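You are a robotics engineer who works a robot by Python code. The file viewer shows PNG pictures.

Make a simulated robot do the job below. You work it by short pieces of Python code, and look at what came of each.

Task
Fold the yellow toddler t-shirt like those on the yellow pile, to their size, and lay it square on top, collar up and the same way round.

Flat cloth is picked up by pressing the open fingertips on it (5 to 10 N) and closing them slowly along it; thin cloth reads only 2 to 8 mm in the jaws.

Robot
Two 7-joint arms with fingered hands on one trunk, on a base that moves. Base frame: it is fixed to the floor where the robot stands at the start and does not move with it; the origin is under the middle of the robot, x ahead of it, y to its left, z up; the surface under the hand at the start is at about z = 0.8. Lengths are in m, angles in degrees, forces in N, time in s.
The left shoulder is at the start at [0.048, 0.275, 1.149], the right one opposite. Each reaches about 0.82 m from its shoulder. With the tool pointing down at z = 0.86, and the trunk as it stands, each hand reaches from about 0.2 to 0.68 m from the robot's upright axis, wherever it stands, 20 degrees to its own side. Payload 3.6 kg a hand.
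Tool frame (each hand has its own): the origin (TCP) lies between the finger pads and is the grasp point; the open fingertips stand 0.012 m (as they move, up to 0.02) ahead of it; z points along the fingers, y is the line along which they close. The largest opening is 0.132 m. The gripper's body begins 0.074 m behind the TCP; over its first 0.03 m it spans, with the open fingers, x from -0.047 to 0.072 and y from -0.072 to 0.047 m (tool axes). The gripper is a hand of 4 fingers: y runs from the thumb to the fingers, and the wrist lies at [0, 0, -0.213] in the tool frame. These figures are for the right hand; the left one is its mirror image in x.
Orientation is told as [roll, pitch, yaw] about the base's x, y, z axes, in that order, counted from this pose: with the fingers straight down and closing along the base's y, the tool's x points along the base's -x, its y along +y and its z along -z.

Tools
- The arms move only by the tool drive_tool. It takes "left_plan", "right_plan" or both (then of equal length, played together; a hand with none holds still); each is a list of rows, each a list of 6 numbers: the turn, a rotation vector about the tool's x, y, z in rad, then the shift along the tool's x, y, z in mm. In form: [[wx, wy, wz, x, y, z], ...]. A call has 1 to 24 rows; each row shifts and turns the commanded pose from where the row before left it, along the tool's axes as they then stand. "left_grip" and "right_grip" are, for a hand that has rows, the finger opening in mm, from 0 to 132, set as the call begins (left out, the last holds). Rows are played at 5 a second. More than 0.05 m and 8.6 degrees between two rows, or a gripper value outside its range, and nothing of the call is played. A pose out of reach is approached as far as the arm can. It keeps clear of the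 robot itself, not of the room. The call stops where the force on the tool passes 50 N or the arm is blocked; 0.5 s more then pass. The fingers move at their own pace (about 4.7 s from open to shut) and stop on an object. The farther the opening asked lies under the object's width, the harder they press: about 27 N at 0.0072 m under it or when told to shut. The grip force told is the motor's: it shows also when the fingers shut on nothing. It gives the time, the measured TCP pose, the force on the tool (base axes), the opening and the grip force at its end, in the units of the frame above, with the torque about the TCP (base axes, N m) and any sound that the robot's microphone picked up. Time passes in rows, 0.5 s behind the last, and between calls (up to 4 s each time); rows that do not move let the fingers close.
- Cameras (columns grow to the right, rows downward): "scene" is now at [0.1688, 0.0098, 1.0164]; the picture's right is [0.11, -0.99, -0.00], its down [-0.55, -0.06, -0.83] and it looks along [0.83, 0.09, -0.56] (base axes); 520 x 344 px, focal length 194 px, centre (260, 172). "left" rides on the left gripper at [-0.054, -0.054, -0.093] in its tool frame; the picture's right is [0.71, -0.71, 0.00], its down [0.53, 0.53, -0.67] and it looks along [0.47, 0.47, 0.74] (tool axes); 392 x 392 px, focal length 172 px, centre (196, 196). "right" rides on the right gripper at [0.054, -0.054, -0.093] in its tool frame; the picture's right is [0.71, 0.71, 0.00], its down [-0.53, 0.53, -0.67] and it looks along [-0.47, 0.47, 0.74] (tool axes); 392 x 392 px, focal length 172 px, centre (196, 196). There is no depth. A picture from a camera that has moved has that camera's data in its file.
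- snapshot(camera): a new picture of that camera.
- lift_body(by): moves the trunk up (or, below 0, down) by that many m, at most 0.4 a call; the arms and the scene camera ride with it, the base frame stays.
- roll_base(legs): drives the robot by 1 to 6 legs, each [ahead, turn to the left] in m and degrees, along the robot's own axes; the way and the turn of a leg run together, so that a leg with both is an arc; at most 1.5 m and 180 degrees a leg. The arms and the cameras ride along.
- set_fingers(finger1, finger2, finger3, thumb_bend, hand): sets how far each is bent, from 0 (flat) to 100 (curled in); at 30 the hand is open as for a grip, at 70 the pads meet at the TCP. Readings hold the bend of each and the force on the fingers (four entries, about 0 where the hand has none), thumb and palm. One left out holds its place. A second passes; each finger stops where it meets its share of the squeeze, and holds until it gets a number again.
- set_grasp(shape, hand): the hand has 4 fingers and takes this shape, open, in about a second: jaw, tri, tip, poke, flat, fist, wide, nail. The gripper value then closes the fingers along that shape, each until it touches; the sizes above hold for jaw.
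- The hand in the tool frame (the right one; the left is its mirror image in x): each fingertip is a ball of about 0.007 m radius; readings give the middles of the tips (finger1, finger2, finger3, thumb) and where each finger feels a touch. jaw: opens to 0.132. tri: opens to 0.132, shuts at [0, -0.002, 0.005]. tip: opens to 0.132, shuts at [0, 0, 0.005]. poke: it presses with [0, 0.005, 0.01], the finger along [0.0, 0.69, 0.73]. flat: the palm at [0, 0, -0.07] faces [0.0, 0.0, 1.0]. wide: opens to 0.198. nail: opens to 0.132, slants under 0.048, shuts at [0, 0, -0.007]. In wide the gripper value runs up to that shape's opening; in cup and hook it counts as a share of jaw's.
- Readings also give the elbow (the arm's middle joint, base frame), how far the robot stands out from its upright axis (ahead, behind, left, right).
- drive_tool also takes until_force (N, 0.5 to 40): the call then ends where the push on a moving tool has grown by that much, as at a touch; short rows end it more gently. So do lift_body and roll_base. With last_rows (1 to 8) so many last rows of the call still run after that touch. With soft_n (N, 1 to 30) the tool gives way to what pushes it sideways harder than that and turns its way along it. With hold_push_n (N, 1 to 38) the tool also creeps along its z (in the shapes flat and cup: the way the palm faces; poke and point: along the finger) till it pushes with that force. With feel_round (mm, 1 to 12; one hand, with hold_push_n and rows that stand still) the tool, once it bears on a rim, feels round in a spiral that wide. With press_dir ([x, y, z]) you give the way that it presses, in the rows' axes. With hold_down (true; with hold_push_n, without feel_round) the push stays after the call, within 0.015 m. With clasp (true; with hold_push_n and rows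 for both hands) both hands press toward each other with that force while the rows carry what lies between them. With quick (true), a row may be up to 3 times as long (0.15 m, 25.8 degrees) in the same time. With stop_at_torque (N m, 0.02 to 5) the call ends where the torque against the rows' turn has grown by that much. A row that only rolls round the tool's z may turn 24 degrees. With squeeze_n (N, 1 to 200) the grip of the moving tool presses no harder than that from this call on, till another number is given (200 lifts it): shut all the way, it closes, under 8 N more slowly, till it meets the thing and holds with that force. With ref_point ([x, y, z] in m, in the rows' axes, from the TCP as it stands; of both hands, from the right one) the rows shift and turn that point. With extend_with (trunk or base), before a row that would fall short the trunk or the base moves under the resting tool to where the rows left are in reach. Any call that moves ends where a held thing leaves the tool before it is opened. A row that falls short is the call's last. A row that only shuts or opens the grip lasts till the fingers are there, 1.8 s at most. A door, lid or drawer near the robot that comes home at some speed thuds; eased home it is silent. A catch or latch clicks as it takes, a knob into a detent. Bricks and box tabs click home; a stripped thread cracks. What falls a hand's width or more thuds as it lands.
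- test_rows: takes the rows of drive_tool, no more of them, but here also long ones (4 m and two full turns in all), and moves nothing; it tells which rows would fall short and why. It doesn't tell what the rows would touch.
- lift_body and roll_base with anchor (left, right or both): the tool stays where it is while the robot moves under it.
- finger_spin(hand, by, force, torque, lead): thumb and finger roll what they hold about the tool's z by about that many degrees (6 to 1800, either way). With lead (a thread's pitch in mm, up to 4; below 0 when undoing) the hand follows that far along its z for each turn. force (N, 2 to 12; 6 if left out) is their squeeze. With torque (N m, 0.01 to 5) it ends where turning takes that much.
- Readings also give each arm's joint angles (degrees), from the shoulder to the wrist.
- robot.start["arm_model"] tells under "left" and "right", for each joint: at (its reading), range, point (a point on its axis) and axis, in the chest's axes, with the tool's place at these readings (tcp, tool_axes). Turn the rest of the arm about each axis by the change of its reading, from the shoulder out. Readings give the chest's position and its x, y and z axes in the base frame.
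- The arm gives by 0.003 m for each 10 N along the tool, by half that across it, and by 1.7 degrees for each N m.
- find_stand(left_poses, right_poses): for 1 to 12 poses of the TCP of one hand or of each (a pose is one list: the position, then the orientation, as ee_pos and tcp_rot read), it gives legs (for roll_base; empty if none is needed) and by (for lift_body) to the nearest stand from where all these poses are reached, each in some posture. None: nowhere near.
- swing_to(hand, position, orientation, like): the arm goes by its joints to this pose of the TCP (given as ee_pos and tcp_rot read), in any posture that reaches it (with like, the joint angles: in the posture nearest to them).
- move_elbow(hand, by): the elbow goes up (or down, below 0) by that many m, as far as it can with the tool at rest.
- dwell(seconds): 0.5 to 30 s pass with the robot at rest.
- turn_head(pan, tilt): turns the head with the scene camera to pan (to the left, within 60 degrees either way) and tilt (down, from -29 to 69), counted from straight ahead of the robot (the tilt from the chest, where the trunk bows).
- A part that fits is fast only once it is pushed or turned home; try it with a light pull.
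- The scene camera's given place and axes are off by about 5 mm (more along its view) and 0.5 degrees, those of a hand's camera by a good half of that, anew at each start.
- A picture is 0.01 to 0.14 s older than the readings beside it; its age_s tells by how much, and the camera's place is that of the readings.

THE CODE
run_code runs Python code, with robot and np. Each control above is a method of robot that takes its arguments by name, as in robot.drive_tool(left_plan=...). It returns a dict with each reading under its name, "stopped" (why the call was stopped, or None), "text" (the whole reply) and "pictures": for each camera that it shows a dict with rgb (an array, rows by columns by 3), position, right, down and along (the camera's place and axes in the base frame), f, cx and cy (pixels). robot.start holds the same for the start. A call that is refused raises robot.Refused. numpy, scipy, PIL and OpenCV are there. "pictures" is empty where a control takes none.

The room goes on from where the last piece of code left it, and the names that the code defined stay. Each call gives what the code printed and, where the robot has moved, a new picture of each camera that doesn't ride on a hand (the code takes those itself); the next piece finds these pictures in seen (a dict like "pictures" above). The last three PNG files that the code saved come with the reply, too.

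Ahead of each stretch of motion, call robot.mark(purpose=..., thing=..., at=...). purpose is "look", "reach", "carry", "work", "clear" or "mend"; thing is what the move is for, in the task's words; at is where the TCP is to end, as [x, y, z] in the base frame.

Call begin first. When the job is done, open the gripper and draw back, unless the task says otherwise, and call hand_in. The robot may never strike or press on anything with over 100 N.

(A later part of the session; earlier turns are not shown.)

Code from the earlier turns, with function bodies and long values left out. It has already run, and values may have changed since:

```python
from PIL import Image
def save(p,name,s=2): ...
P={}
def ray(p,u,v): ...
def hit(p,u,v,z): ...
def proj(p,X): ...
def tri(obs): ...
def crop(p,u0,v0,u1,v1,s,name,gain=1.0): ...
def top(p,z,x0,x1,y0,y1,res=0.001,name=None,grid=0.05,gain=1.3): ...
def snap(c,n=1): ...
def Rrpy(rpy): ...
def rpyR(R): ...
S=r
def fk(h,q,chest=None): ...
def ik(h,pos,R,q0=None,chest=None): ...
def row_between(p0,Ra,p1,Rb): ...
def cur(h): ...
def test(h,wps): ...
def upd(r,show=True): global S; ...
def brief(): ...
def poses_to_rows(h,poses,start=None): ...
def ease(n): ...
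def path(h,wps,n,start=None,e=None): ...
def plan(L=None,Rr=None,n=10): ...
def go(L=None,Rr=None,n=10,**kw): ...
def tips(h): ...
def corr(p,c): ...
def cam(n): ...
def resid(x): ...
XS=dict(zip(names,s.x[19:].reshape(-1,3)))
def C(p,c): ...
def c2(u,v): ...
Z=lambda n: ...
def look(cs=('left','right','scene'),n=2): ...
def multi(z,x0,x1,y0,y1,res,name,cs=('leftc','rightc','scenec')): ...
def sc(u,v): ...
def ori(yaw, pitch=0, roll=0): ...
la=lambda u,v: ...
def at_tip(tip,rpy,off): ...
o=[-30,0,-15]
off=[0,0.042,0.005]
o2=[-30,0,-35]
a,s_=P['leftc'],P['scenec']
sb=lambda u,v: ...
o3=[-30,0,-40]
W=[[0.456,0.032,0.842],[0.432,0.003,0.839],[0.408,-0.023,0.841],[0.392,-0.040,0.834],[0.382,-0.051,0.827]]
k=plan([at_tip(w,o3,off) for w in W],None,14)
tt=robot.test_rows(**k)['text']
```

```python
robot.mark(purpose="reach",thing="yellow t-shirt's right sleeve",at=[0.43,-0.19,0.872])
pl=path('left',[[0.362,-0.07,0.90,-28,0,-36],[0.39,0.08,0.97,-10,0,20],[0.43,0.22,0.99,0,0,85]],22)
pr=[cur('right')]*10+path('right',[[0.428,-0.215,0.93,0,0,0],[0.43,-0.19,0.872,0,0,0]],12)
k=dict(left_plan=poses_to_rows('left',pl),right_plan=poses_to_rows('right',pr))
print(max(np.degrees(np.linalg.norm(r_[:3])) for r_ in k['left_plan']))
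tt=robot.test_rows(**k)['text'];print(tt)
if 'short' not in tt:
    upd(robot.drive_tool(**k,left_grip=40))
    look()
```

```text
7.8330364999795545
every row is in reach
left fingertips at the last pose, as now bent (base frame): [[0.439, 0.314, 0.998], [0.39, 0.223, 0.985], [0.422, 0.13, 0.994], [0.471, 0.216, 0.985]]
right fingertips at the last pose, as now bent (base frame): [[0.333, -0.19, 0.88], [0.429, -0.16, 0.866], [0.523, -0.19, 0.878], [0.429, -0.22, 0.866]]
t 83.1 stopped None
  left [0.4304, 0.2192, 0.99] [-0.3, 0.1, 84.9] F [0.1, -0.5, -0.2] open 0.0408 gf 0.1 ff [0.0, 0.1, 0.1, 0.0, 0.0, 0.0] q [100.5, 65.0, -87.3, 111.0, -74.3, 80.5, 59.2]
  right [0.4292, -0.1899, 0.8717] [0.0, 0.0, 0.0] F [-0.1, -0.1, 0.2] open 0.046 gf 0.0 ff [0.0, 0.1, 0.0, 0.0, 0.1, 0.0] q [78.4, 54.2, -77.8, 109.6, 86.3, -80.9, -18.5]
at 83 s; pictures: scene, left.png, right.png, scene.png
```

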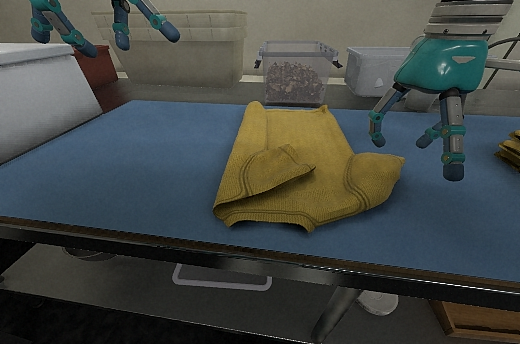

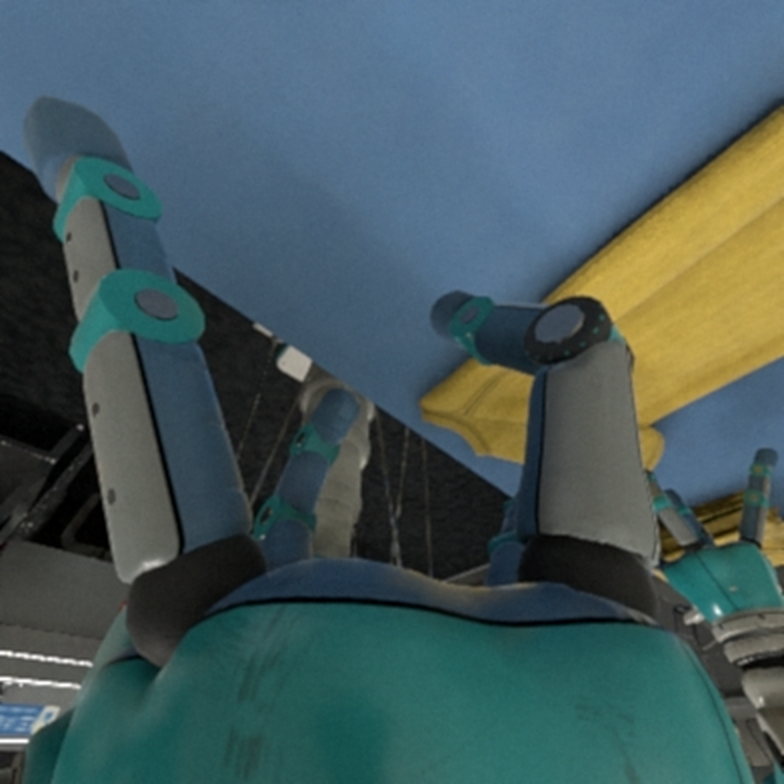

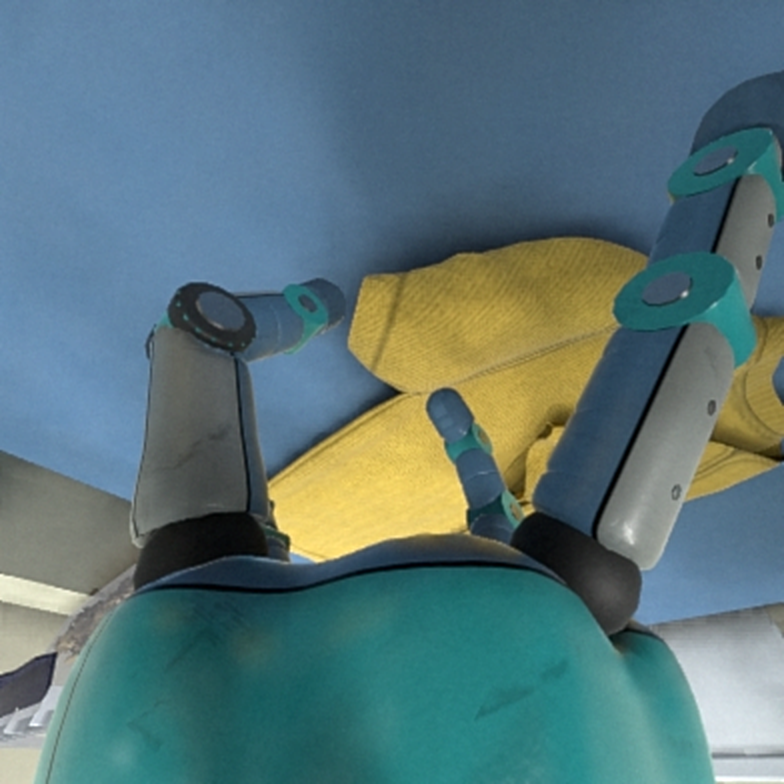

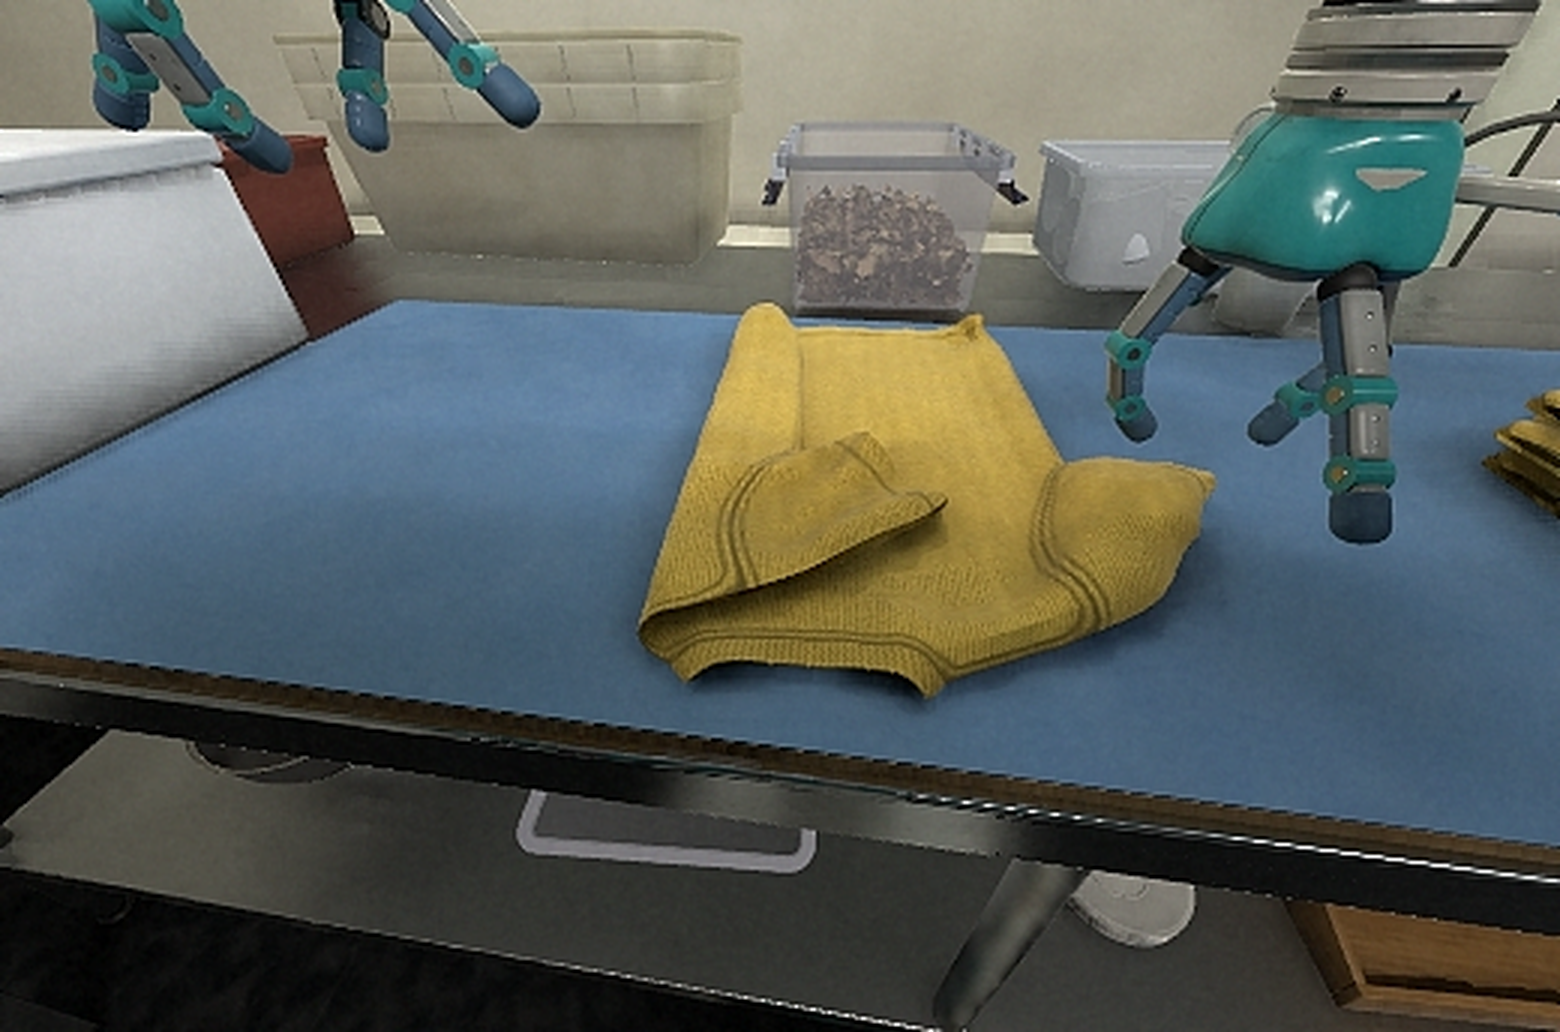

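```python
robot.mark(purpose="reach",thing="yellow t-shirt's right sleeve",at=[0.436,-0.19,0.823])
go(None,[[0.436,-0.191,0.832,1,0,0]],4)
upd(robot.drive_tool(right_plan=Z(6),hold_push_n=6))
print(S['right_moment'])
look(('right',)); Image.open('right.png').save('a.png')
```

```text
t 84.4 stopped None
  left [0.4304, 0.219, 0.99] [-0.3, 0.1, 84.8] F [0.1, -0.4, -0.2] open 0.0408 gf 0.1 ff [0.0, 0.0, 0.0, 0.0, 0.0, 0.0] q [100.5, 64.9, -87.3, 111.0, -74.3, 80.5, 59.2]
  right [0.4358, -0.1917, 0.8316] [0.9, 0.2, 0.0] F [0.2, 0.0, 0.6] open 0.046 gf 0.1 ff [0.0, 0.1, 0.1, 0.0, 0.0, 0.0] q [74.3, 52.4, -79.4, 106.2, 82.6, -77.2, -20.7]
t 85.7 stopped None
  left [0.43, 0.219, 0.9901] [-0.3, 0.1, 84.8] F [0.1, -0.4, -0.2] open 0.0408 gf 0.1 ff [0.0, 0.1, 0.0, 0.0, 0.0, 0.0] q [100.4, 64.9, -87.3, 111.0, -74.3, 80.5, 59.2]
  right [0.4359, -0.1903, 0.8245] [1.2, 0.1, 0.1] F [-0.6, 0.5, 5.3] open 0.0464 gf 0.1 ff [0.1, 0.0, 0.1, 0.0, 0.0, 0.1] q [73.5, 51.9, -79.6, 105.7, 81.9, -76.4, -20.9]
[0.14, 0.01, 0.01]
at 86 s; pictures: scene, right.png, a.png
```

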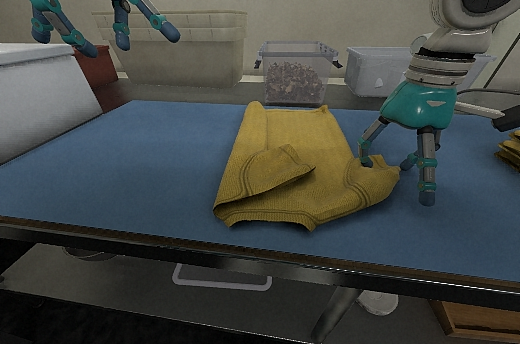

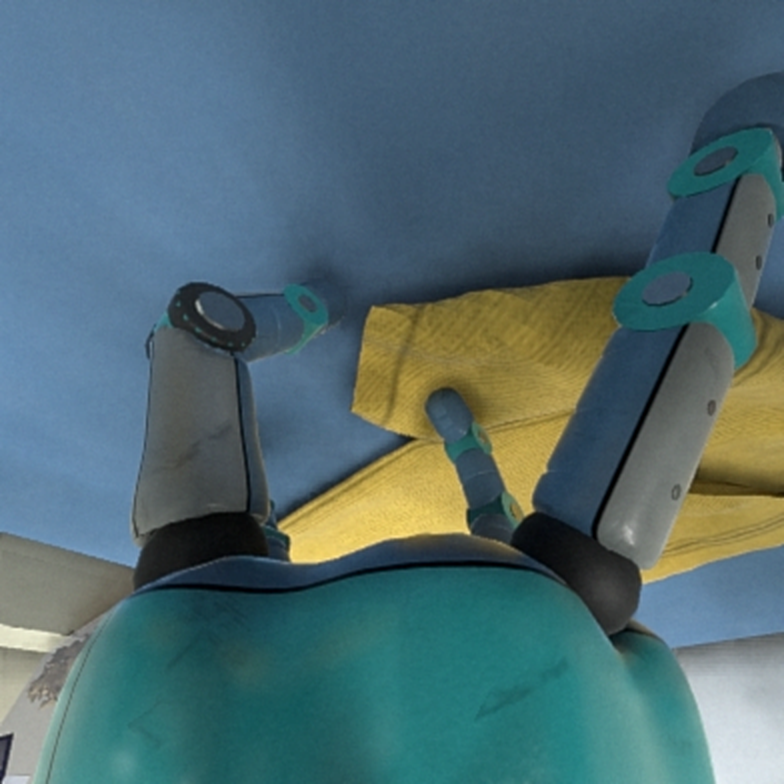

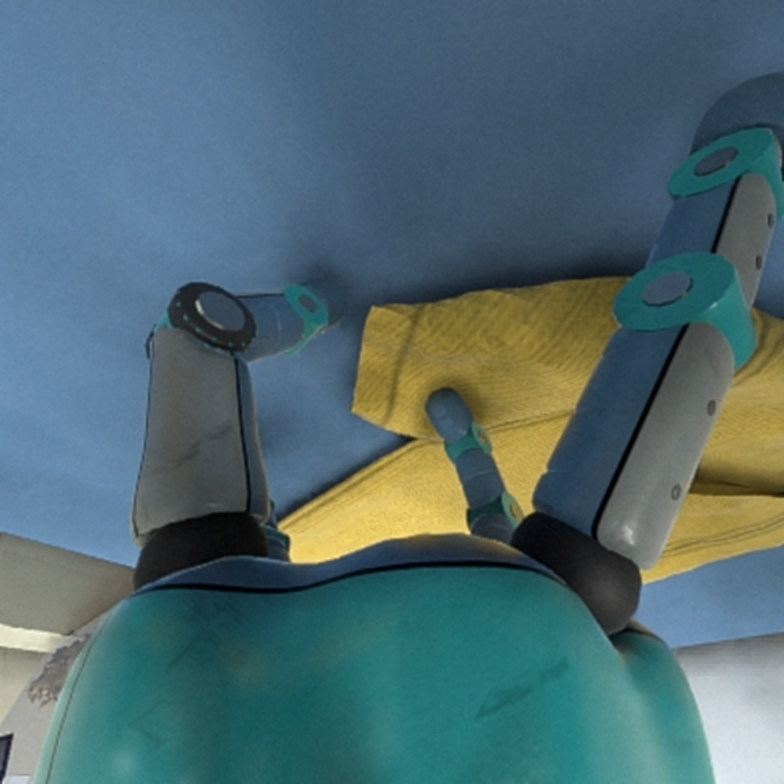

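```python
rows=[[0,0,0,0,1.6,0] for i in range(8)]+Z(2); rows[0][0]=-0.012; rows[1][0]=-0.01
upd(robot.drive_tool(right_plan=rows,right_grip=0,hold_push_n=6,squeeze_n=12))
look(('right',)); Image.open('right.png').save('a.png')
robot.mark(purpose="work",thing="yellow t-shirt's right side (fold in)",at=[0.436,-0.105,0.893])
go(None,[[0.436,-0.168,0.855,*ori(0,0,0)],[0.436,-0.142,0.885,*ori(0,0,-5)],[0.436,-0.105,0.895,*ori(0,0,-10)]],8)
look(('right','scene'))
```

```text
t 88.4 stopped None
  left [0.4302, 0.219, 0.99] [-0.3, 0.1, 84.8] F [0.1, -0.3, -0.1] open 0.0408 gf 0.1 ff [0.0, 0.0, 0.1, 0.1, 0.0, 0.0] q [100.5, 64.9, -87.3, 111.0, -74.3, 80.6, 59.2]
  right [0.4354, -0.1775, 0.8234] [2.2, 0.1, 0.2] F [0.2, 1.5, 3.9] open 0.0044 gf 11.7 ff [0.0, 0.0, 0.0, 0.0, 0.1, 0.0] q [73.5, 50.4, -79.3, 105.3, 81.7, -76.0, -20.1]
t 90.9 stopped None
  left [0.4304, 0.2188, 0.99] [-0.3, 0.1, 84.8] F [0.0, -0.3, -0.1] open 0.0408 gf 0.1 ff [0.0, 0.0, 0.1, 0.0, 0.0, 0.1] q [100.5, 64.9, -87.3, 111.0, -74.3, 80.6, 59.2]
  right [0.4366, -0.1052, 0.8936] [-10.3, 0.0, -0.2] F [0.1, 0.2, 0.2] open 0.0036 gf 12.2 ff [0.1, 0.0, 0.0, 0.0, 0.0, 0.0] q [87.1, 34.5, -79.3, 96.9, 87.6, -93.0, -10.2]
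at 91 s; pictures: scene, a.png, right.png, scene.png
```

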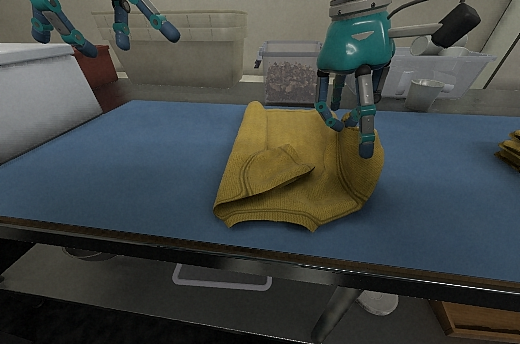

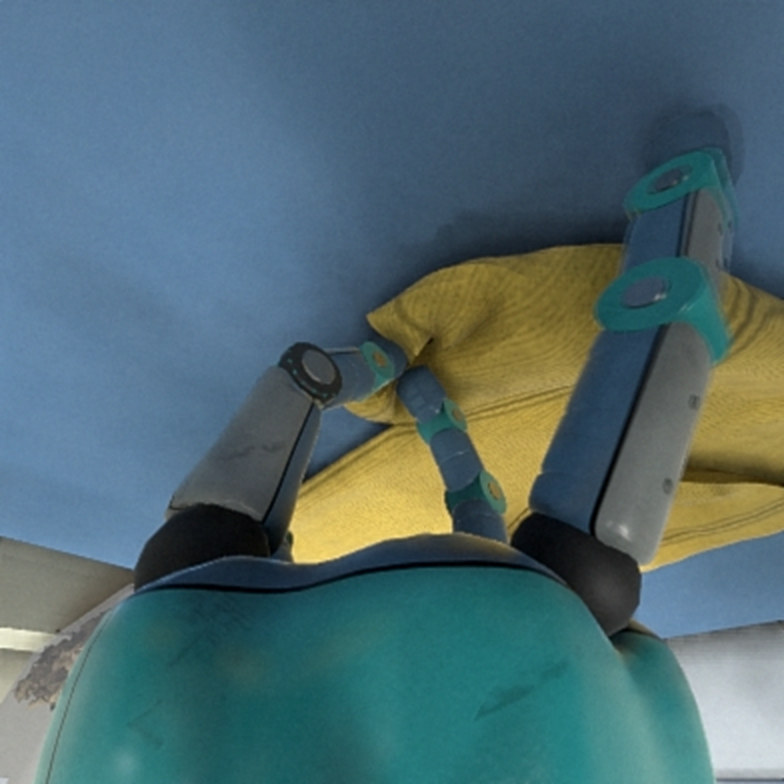

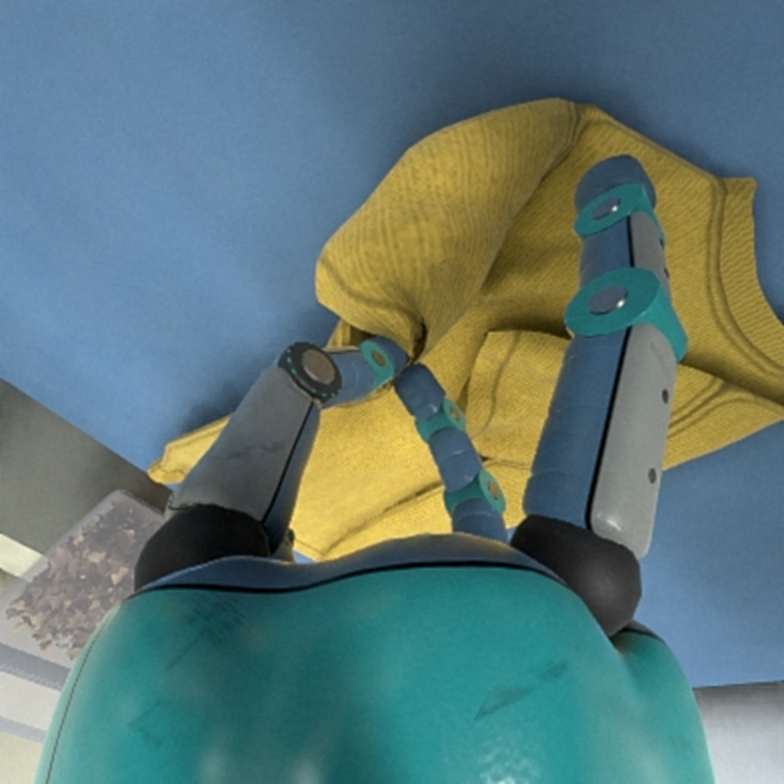

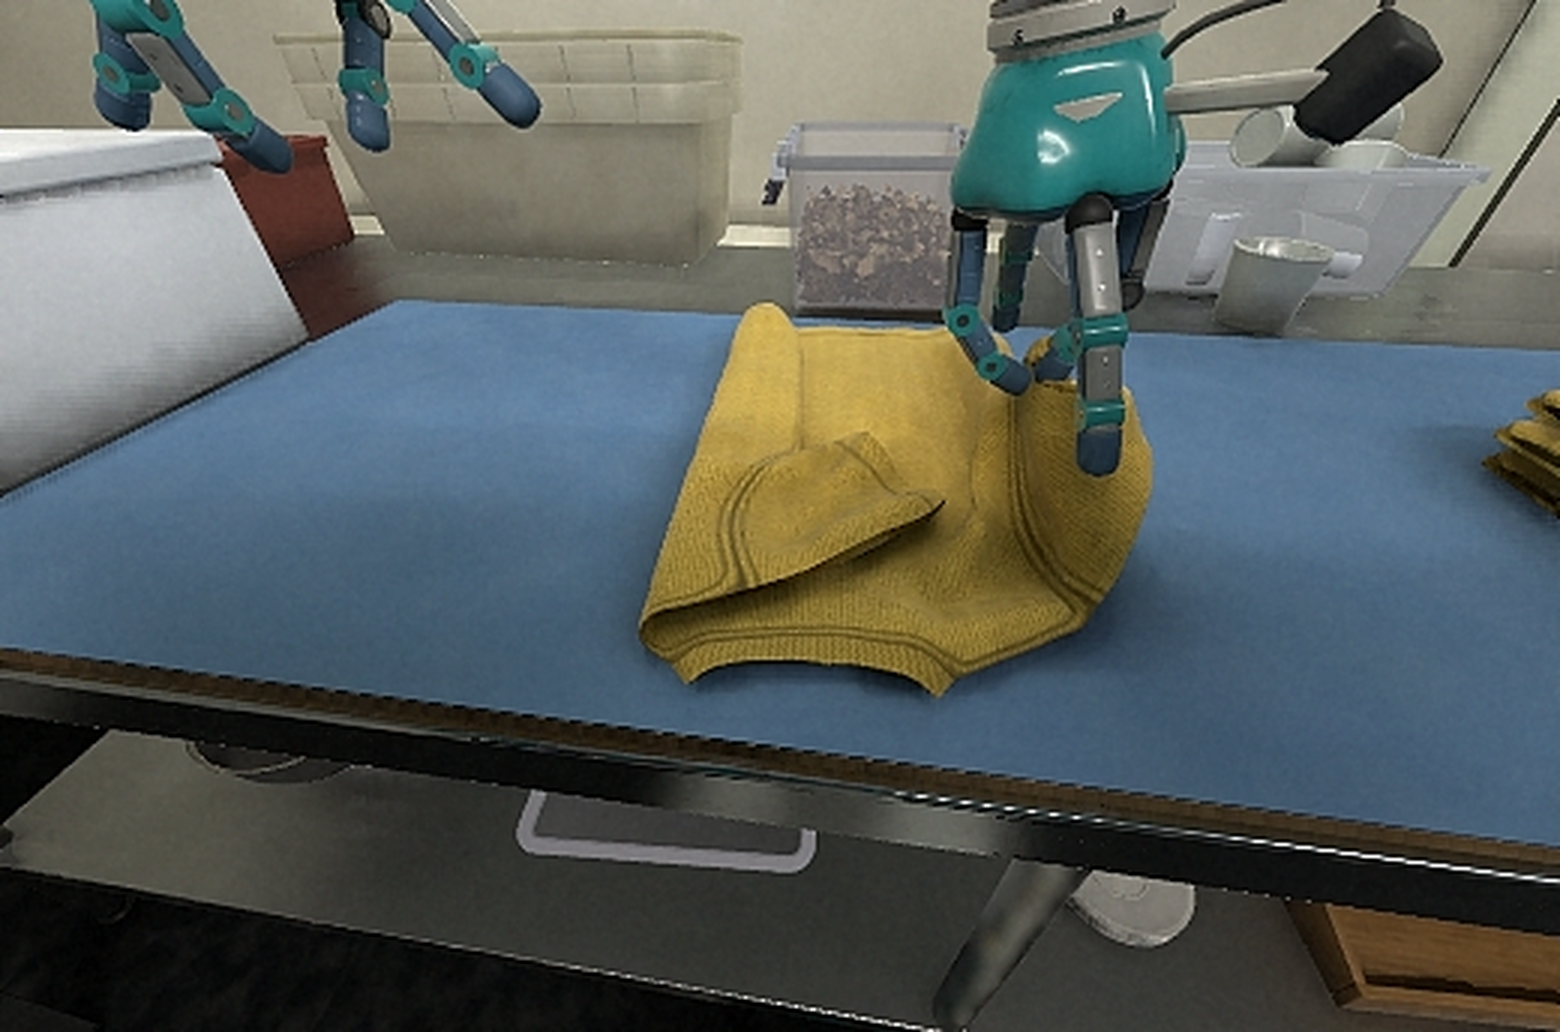

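```python
robot.mark(purpose="work",thing="yellow t-shirt's right side (fold in)",at=[0.436,-0.03,0.868])
k=plan(None,[[0.436,-0.065,0.89,*ori(0,0,-20)],[0.436,-0.03,0.868,*ori(0,0,-30)]],7)
tt=robot.test_rows(**k)['text'];print(tt)
if 'short' not in tt:
    upd(robot.drive_tool(**k))
    look()
```

```text
every row is in reach
right fingertips at the last pose, as now bent (base frame): [[0.36, -0.032, 0.864], [0.436, -0.023, 0.859], [0.511, -0.032, 0.864], [0.436, -0.035, 0.864]]
t 93.2 stopped None
  left [0.4304, 0.2191, 0.99] [-0.3, 0.1, 84.8] F [0.0, -0.2, -0.2] open 0.0408 gf 0.0 ff [0.0, 0.1, 0.0, 0.0, 0.0, 0.0] q [100.4, 64.9, -87.3, 111.0, -74.3, 80.5, 59.2]
  right [0.436, -0.0303, 0.8684] [-29.7, -0.1, 0.1] F [0.0, 0.2, 0.2] open 0.0036 gf 11.8 ff [0.0, 0.1, 0.0, 0.0, 0.0, 0.1] q [95.5, 7.2, -91.3, 68.2, 91.2, -101.7, -11.7]
at 93 s; pictures: scene, left.png, right.png, scene.png
```

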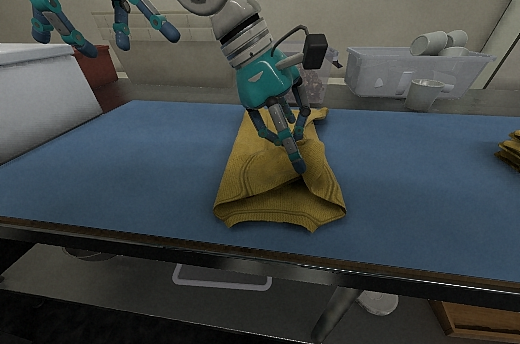

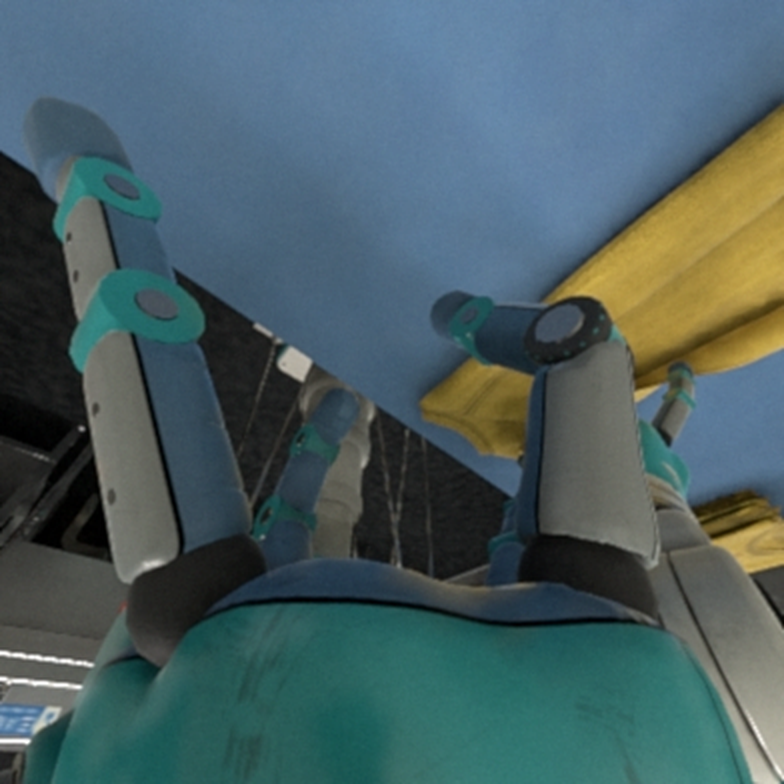

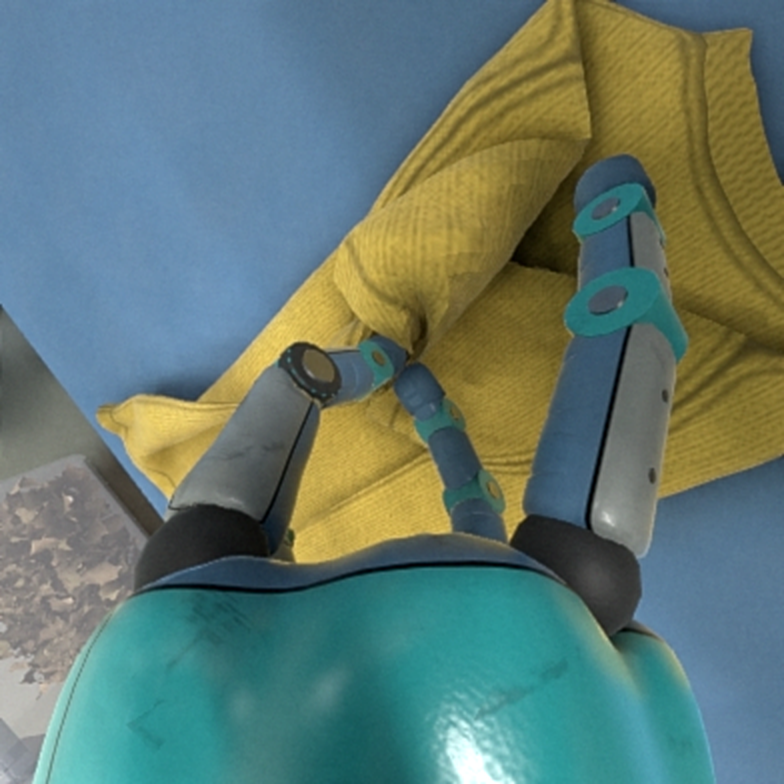

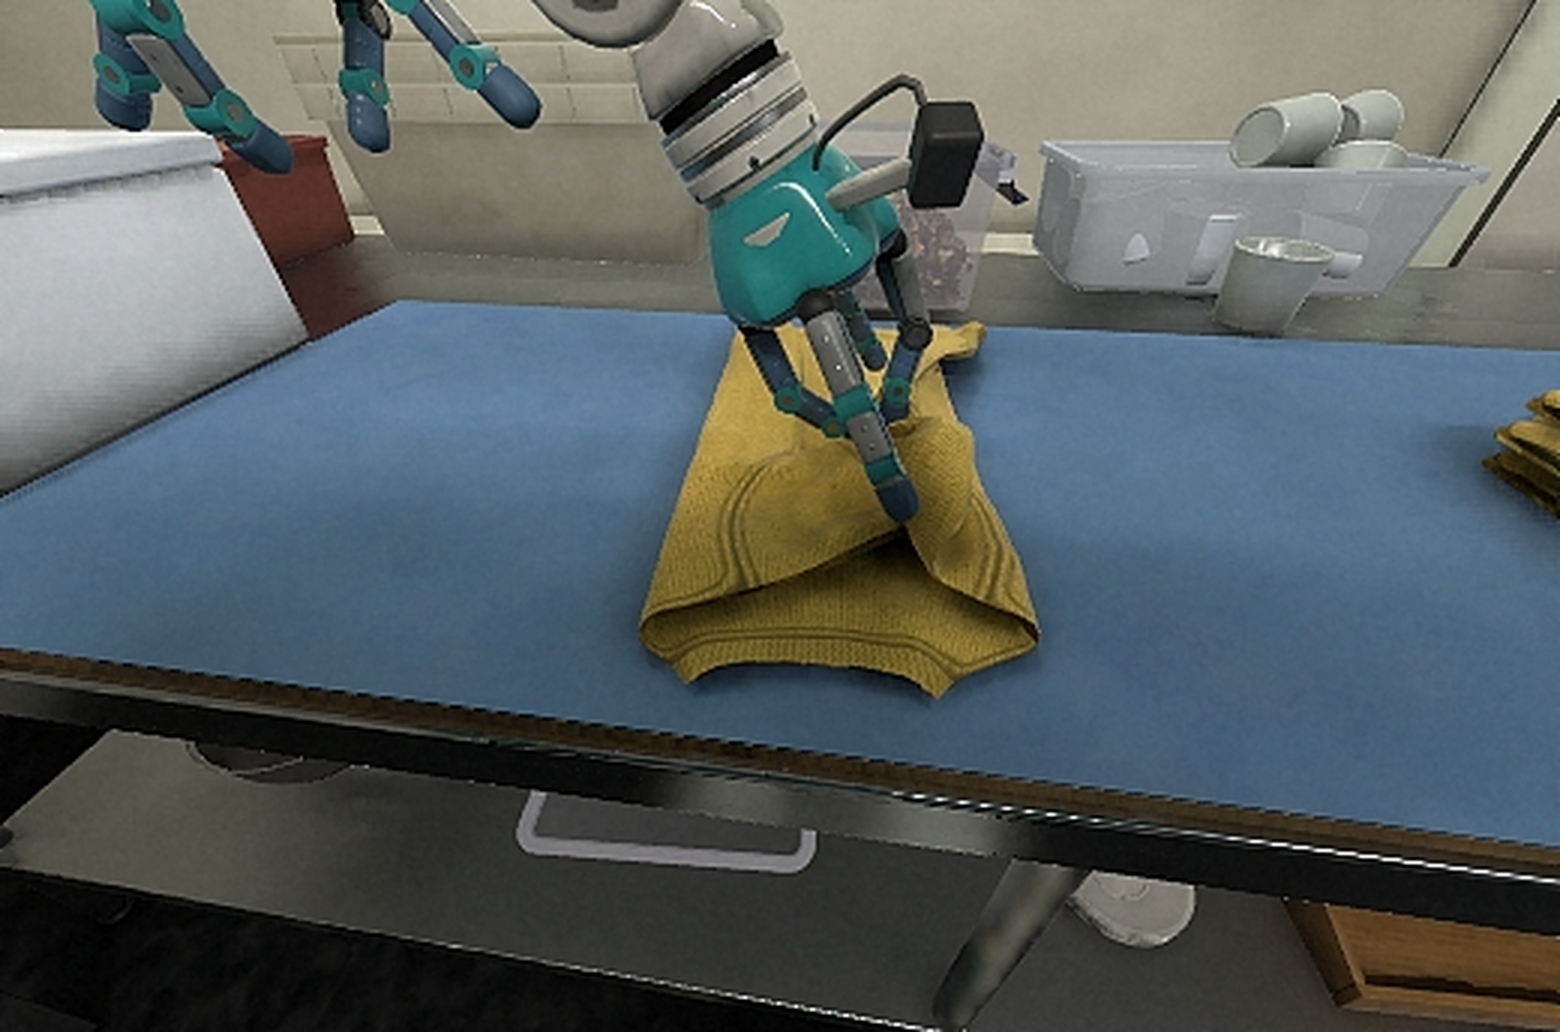

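```python
s_,b=P['scenec'],P['rightc']
for u,v in [(1041,635),(1010,545),(985,485),(945,380),(978,355),(985,326)]:
    print([hit(s_,u/3,v/3,z).round(3).tolist() for z in (0.82,0.828,0.836)])
print('corner',tri([(s_,985/3,326/3),(b,97/2,413/2)]))
ims=[top(s_,0.825,0.27,0.72,-0.2,0.12,res=0.0005),top(b,0.825,0.27,0.72,-0.2,0.12,res=0.0005)]
Image.fromarray(np.hstack(ims)).save('a.png')
crop(b,35,140,185,270,7,'b.png',1.3)
crop(s_,280,95,345,150,16,'c.png',1.5)
```

```text
[[0.328, -0.094, 0.82], [0.321, -0.09, 0.828], [0.314, -0.086, 0.836]]
[[0.388, -0.094, 0.82], [0.378, -0.09, 0.828], [0.369, -0.086, 0.836]]
[[0.441, -0.093, 0.82], [0.429, -0.089, 0.828], [0.417, -0.085, 0.836]]
[[0.581, -0.091, 0.82], [0.564, -0.087, 0.828], [0.547, -0.083, 0.836]]
[[0.632, -0.125, 0.82], [0.612, -0.12, 0.828], [0.593, -0.115, 0.836]]
[[0.7, -0.145, 0.82], [0.678, -0.139, 0.828], [0.655, -0.133, 0.836]]
corner (array([ 0.66110256, -0.13454097,  0.83413583]), [array([ 0.1, -0.1]), array([0.3, 0.1])])
at 93 s; pictures: a.png, b.png, c.png
```

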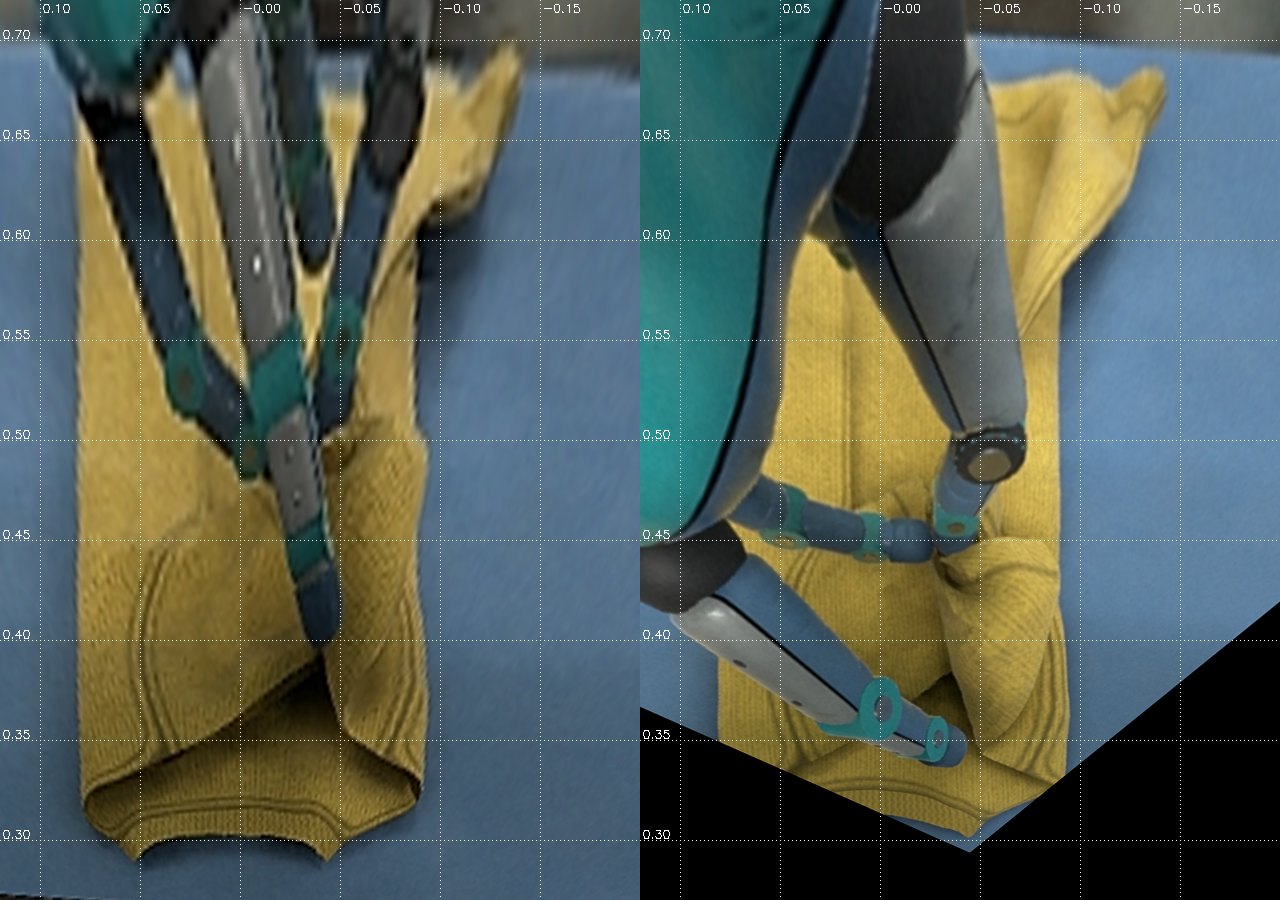

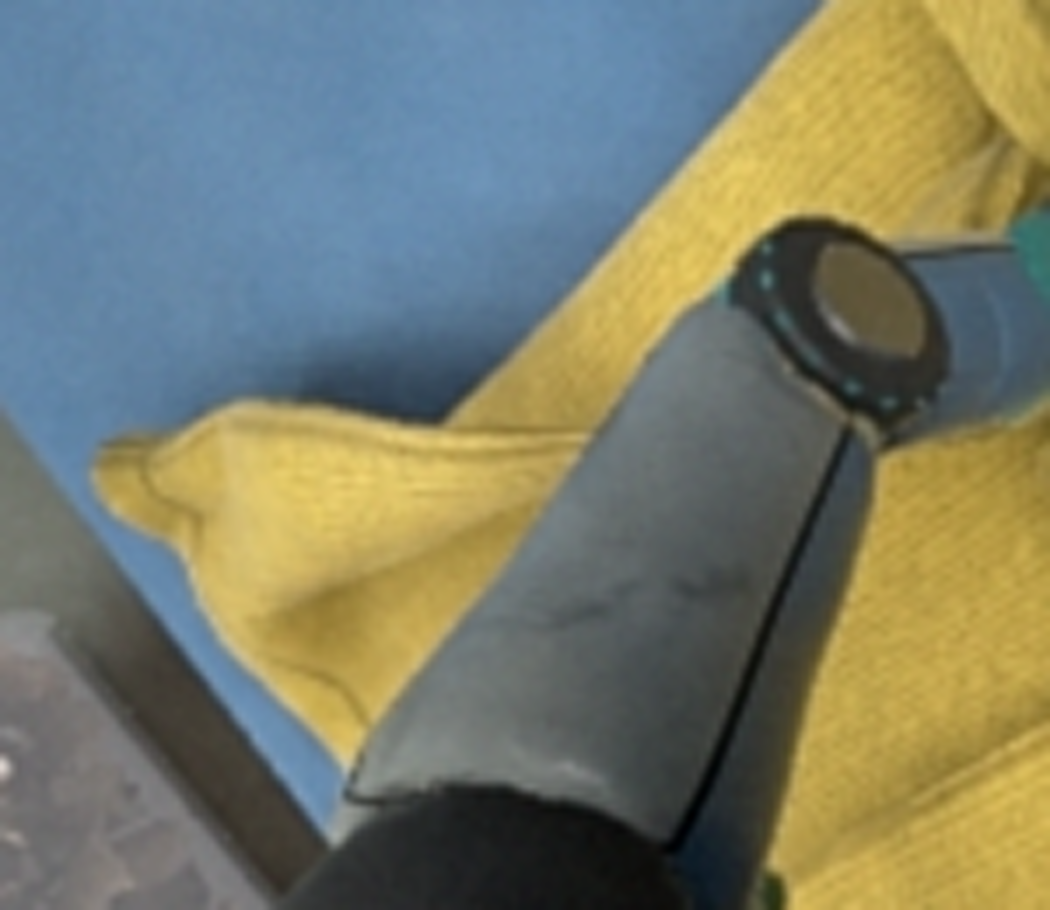

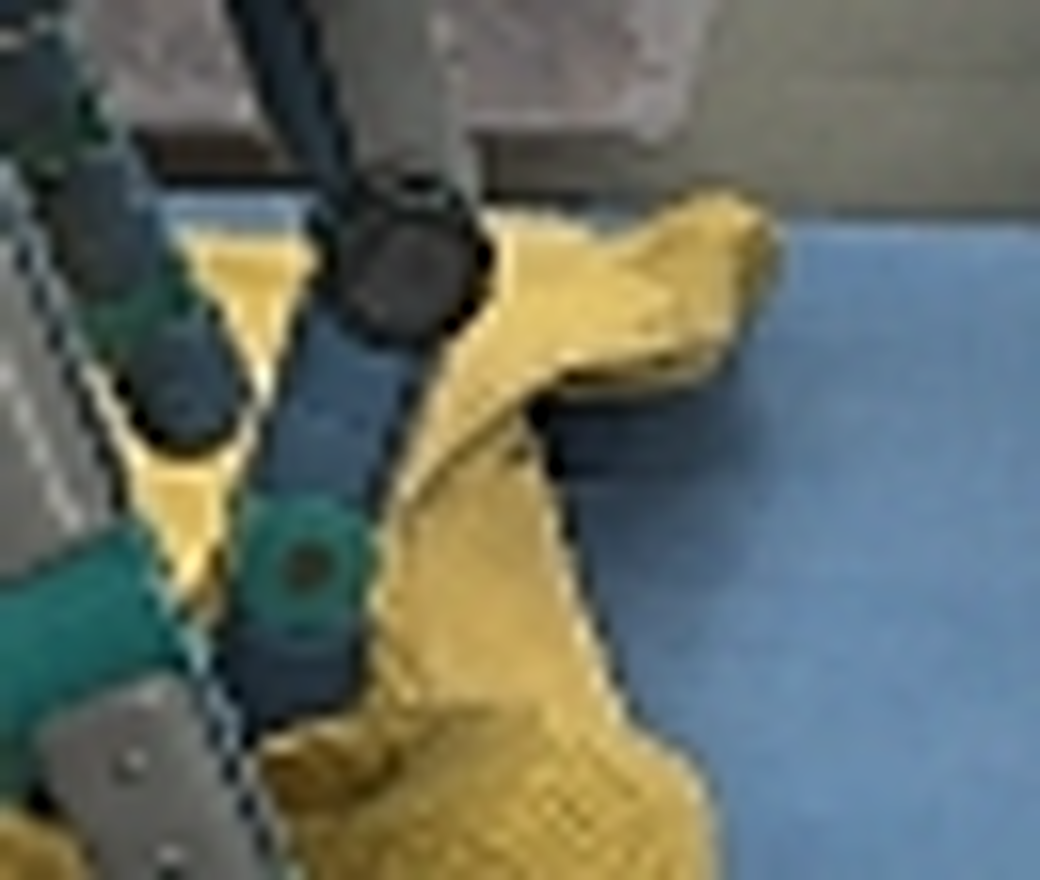

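```python
go(None,[[0.435,-0.017,0.849,*ori(0,0,-32)]],3)
robot.mark(purpose="clear",thing="yellow t-shirt's right sleeve",at=[0.47,-0.12,0.94])
pr=path('right',[[0.435,-0.014,0.856,*ori(0,0,-32)]],5)
pr+=path('right',[[0.435,0.005,0.895,*ori(0,0,-28)],[0.44,-0.04,0.945,*ori(0,0,-8)],[0.47,-0.11,0.94,*ori(0,0,15)]],12,start=pr[-1])
upd(robot.drive_tool(right_plan=poses_to_rows('right',pr),right_grip=45))
look(n=3)
```

```text
t 94.2 stopped None
  left [0.4303, 0.2188, 0.99] [-0.3, 0.1, 84.8] F [0.0, -0.3, -0.3] open 0.0408 gf 0.1 ff [0.0, 0.1, 0.0, 0.1, 0.0, 0.1] q [100.4, 64.9, -87.3, 111.0, -74.3, 80.5, 59.2]
  right [0.4353, -0.0194, 0.8528] [-31.5, 0.0, 0.2] F [-0.1, 0.3, 0.4] open 0.0036 gf 12.3 ff [0.0, 0.1, 0.0, 0.0, 0.0, 0.0] q [94.4, 2.8, -92.6, 62.3, 90.2, -102.2, -13.1]
t 98.1 stopped None
  left [0.4305, 0.2197, 0.9902] [-0.3, 0.1, 84.8] F [0.0, -0.1, -0.3] open 0.0408 gf 0.0 ff [0.1, 0.0, 0.1, 0.0, 0.1, 0.0] q [100.9, 65.2, -87.0, 111.0, -73.9, 81.0, 59.0]
  right [0.4704, -0.1161, 0.9371] [15.1, -0.1, 0.1] F [0.1, 0.1, 0.0] open 0.0468 gf 0.1 ff [0.0, 0.1, 0.0, 0.0, 0.1, 0.1] q [81.4, 49.3, -68.7, 99.3, 96.5, -77.1, -24.6]
at 98 s; pictures: scene, left.png, right.png, scene.png
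```

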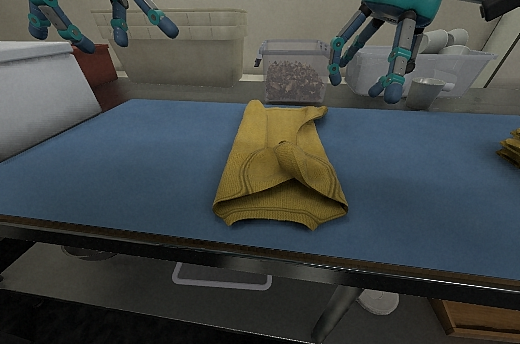

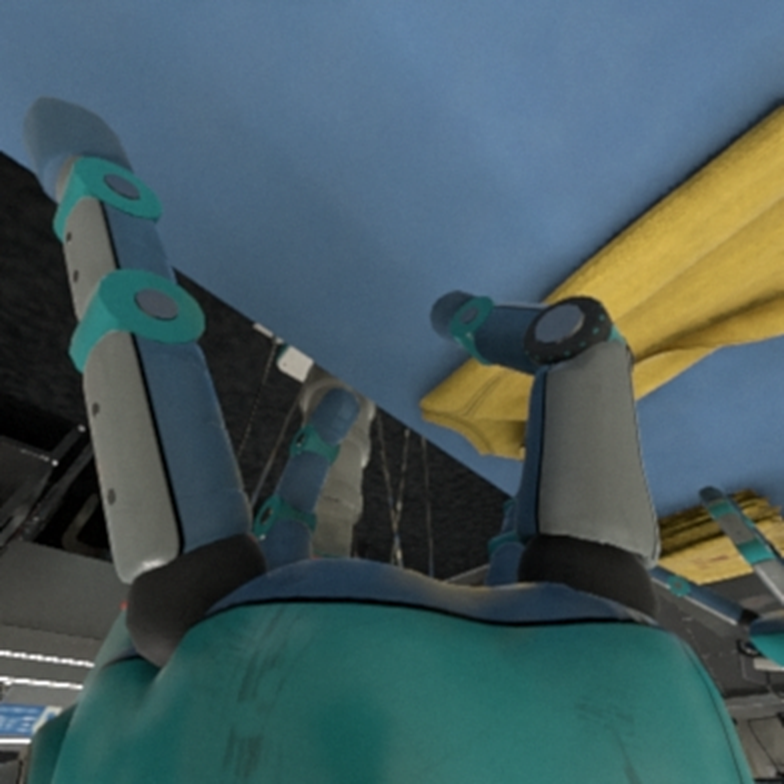

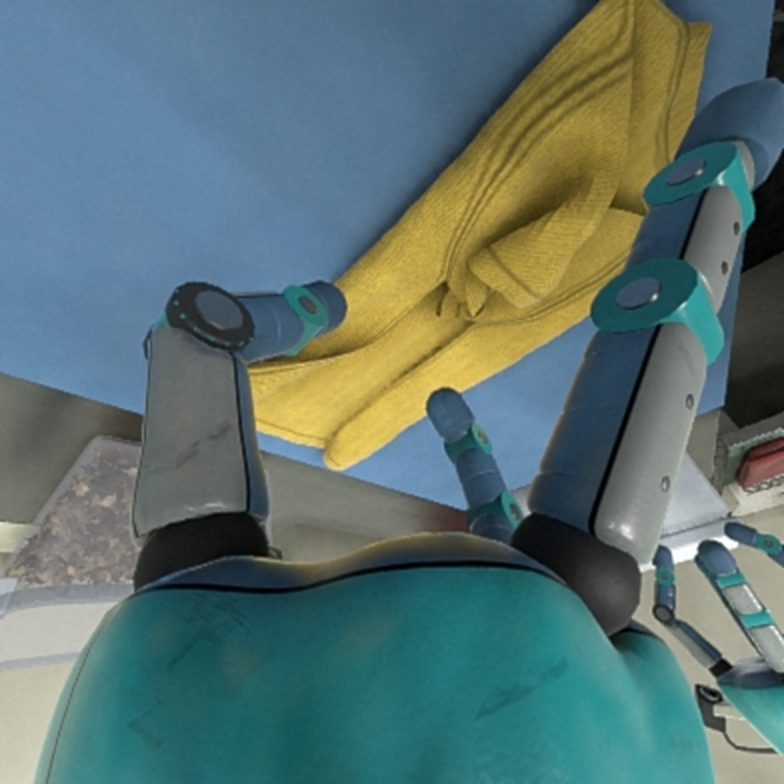

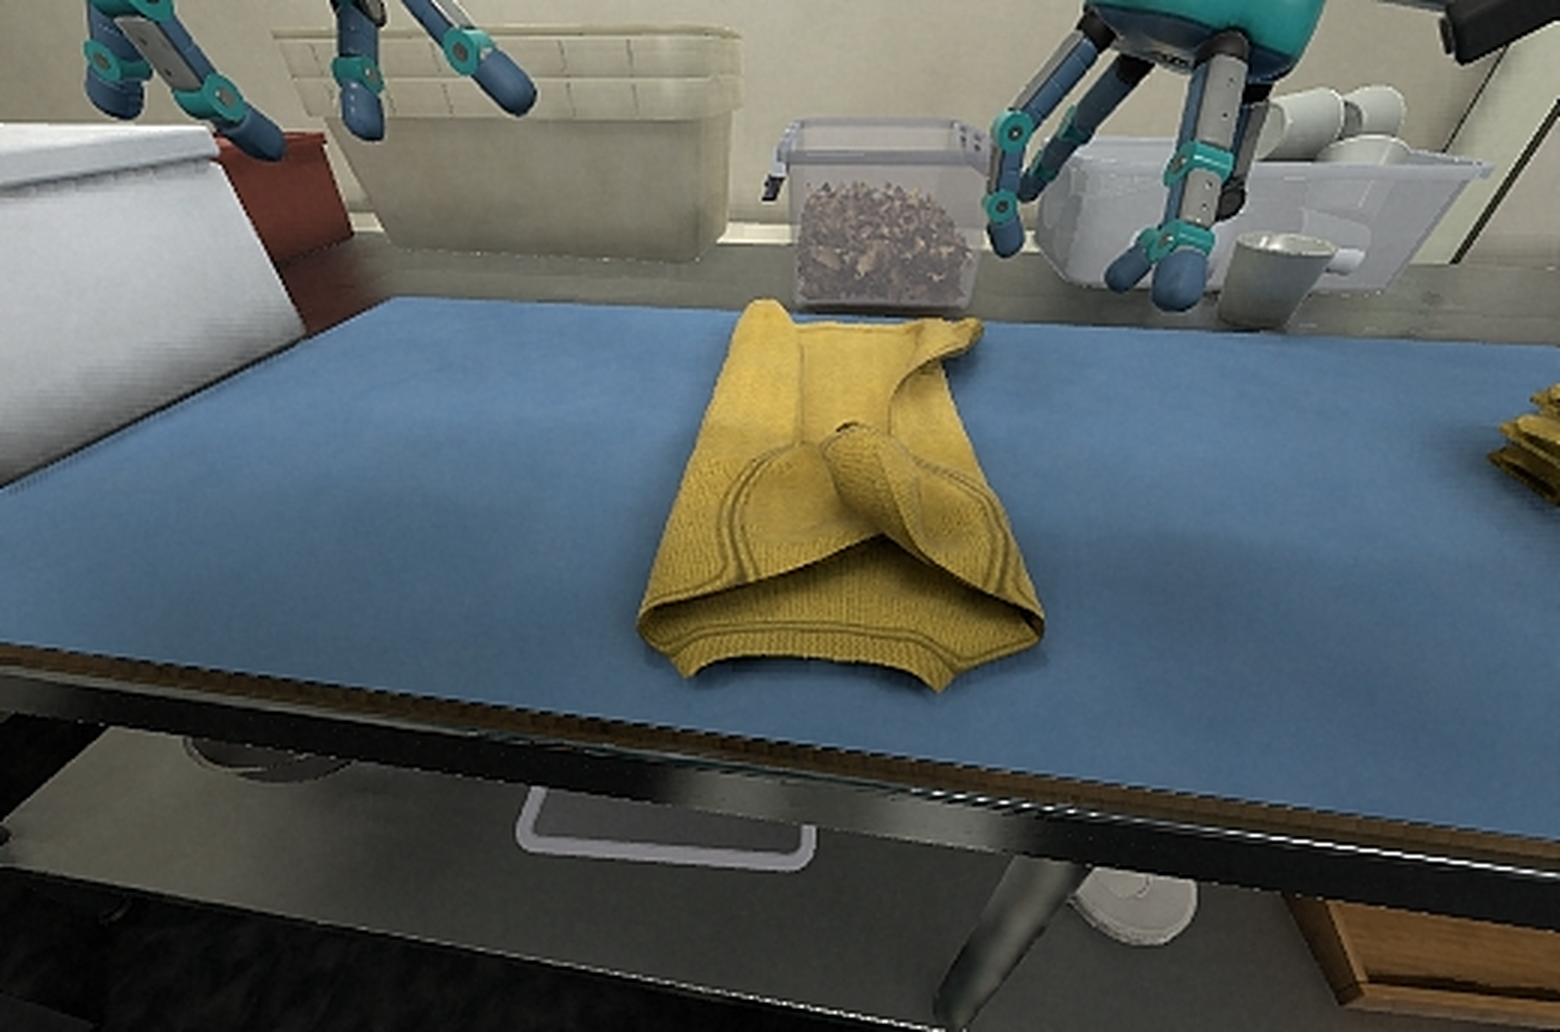

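```python
print(S['text'][-520:])
s_,b=P['scenec'],P['rightc']
print(s_['position'],s_['along'])
crop(b,205,65,335,185,8,'a.png',1.3)
crop(s_,260,95,360,215,9,'b.png',1.5)
ims=[top(s_,0.83,0.27,0.72,-0.2,0.12,res=0.0005),top(b,0.83,0.27,0.72,-0.2,0.12,res=0.0005)]
Image.fromarray(np.hstack(ims)).save('c.png')
print('mat corner',hit(s_,392/3,296/3,0.8129).round(3),XS['matFL'].round(3))
```

```text
0.0292, 0.0052], [-0.0961, -0.0001, -0.0092], [-0.0005, -0.029, 0.0056]]
right_joint angles: [81.4, 49.3, -68.7, 99.3, 96.5, -77.1, -24.6]
right_elbow: [0.3259, -0.423, 1.1389]
right joints allow a turn about the tool's z of: [200.0, -140.0]
trunk travel left (down, up): [-0.402, 0.274]
robot x, y, heading: [0.0007, 0.0013, 0.0]
stands out: [0.57, 0.25, 0.54, 0.48]
chest position: [0.0092, 0.0001, 1.1212]
chest axes: [[0.9992, 0.0, -0.0397], [0.0, 1.0, -0.0002], [0.0397, 0.0002, 0.9992]]
head pan, tilt: [4.0, 37.9]
[0.15582519 0.00668701 1.01233343] [ 0.78250747  0.05747211 -0.62005392]
mat corner [0.759 0.467 0.813] [0.759 0.462 0.813]
at 98 s; pictures: a.png, b.png, c.png
```

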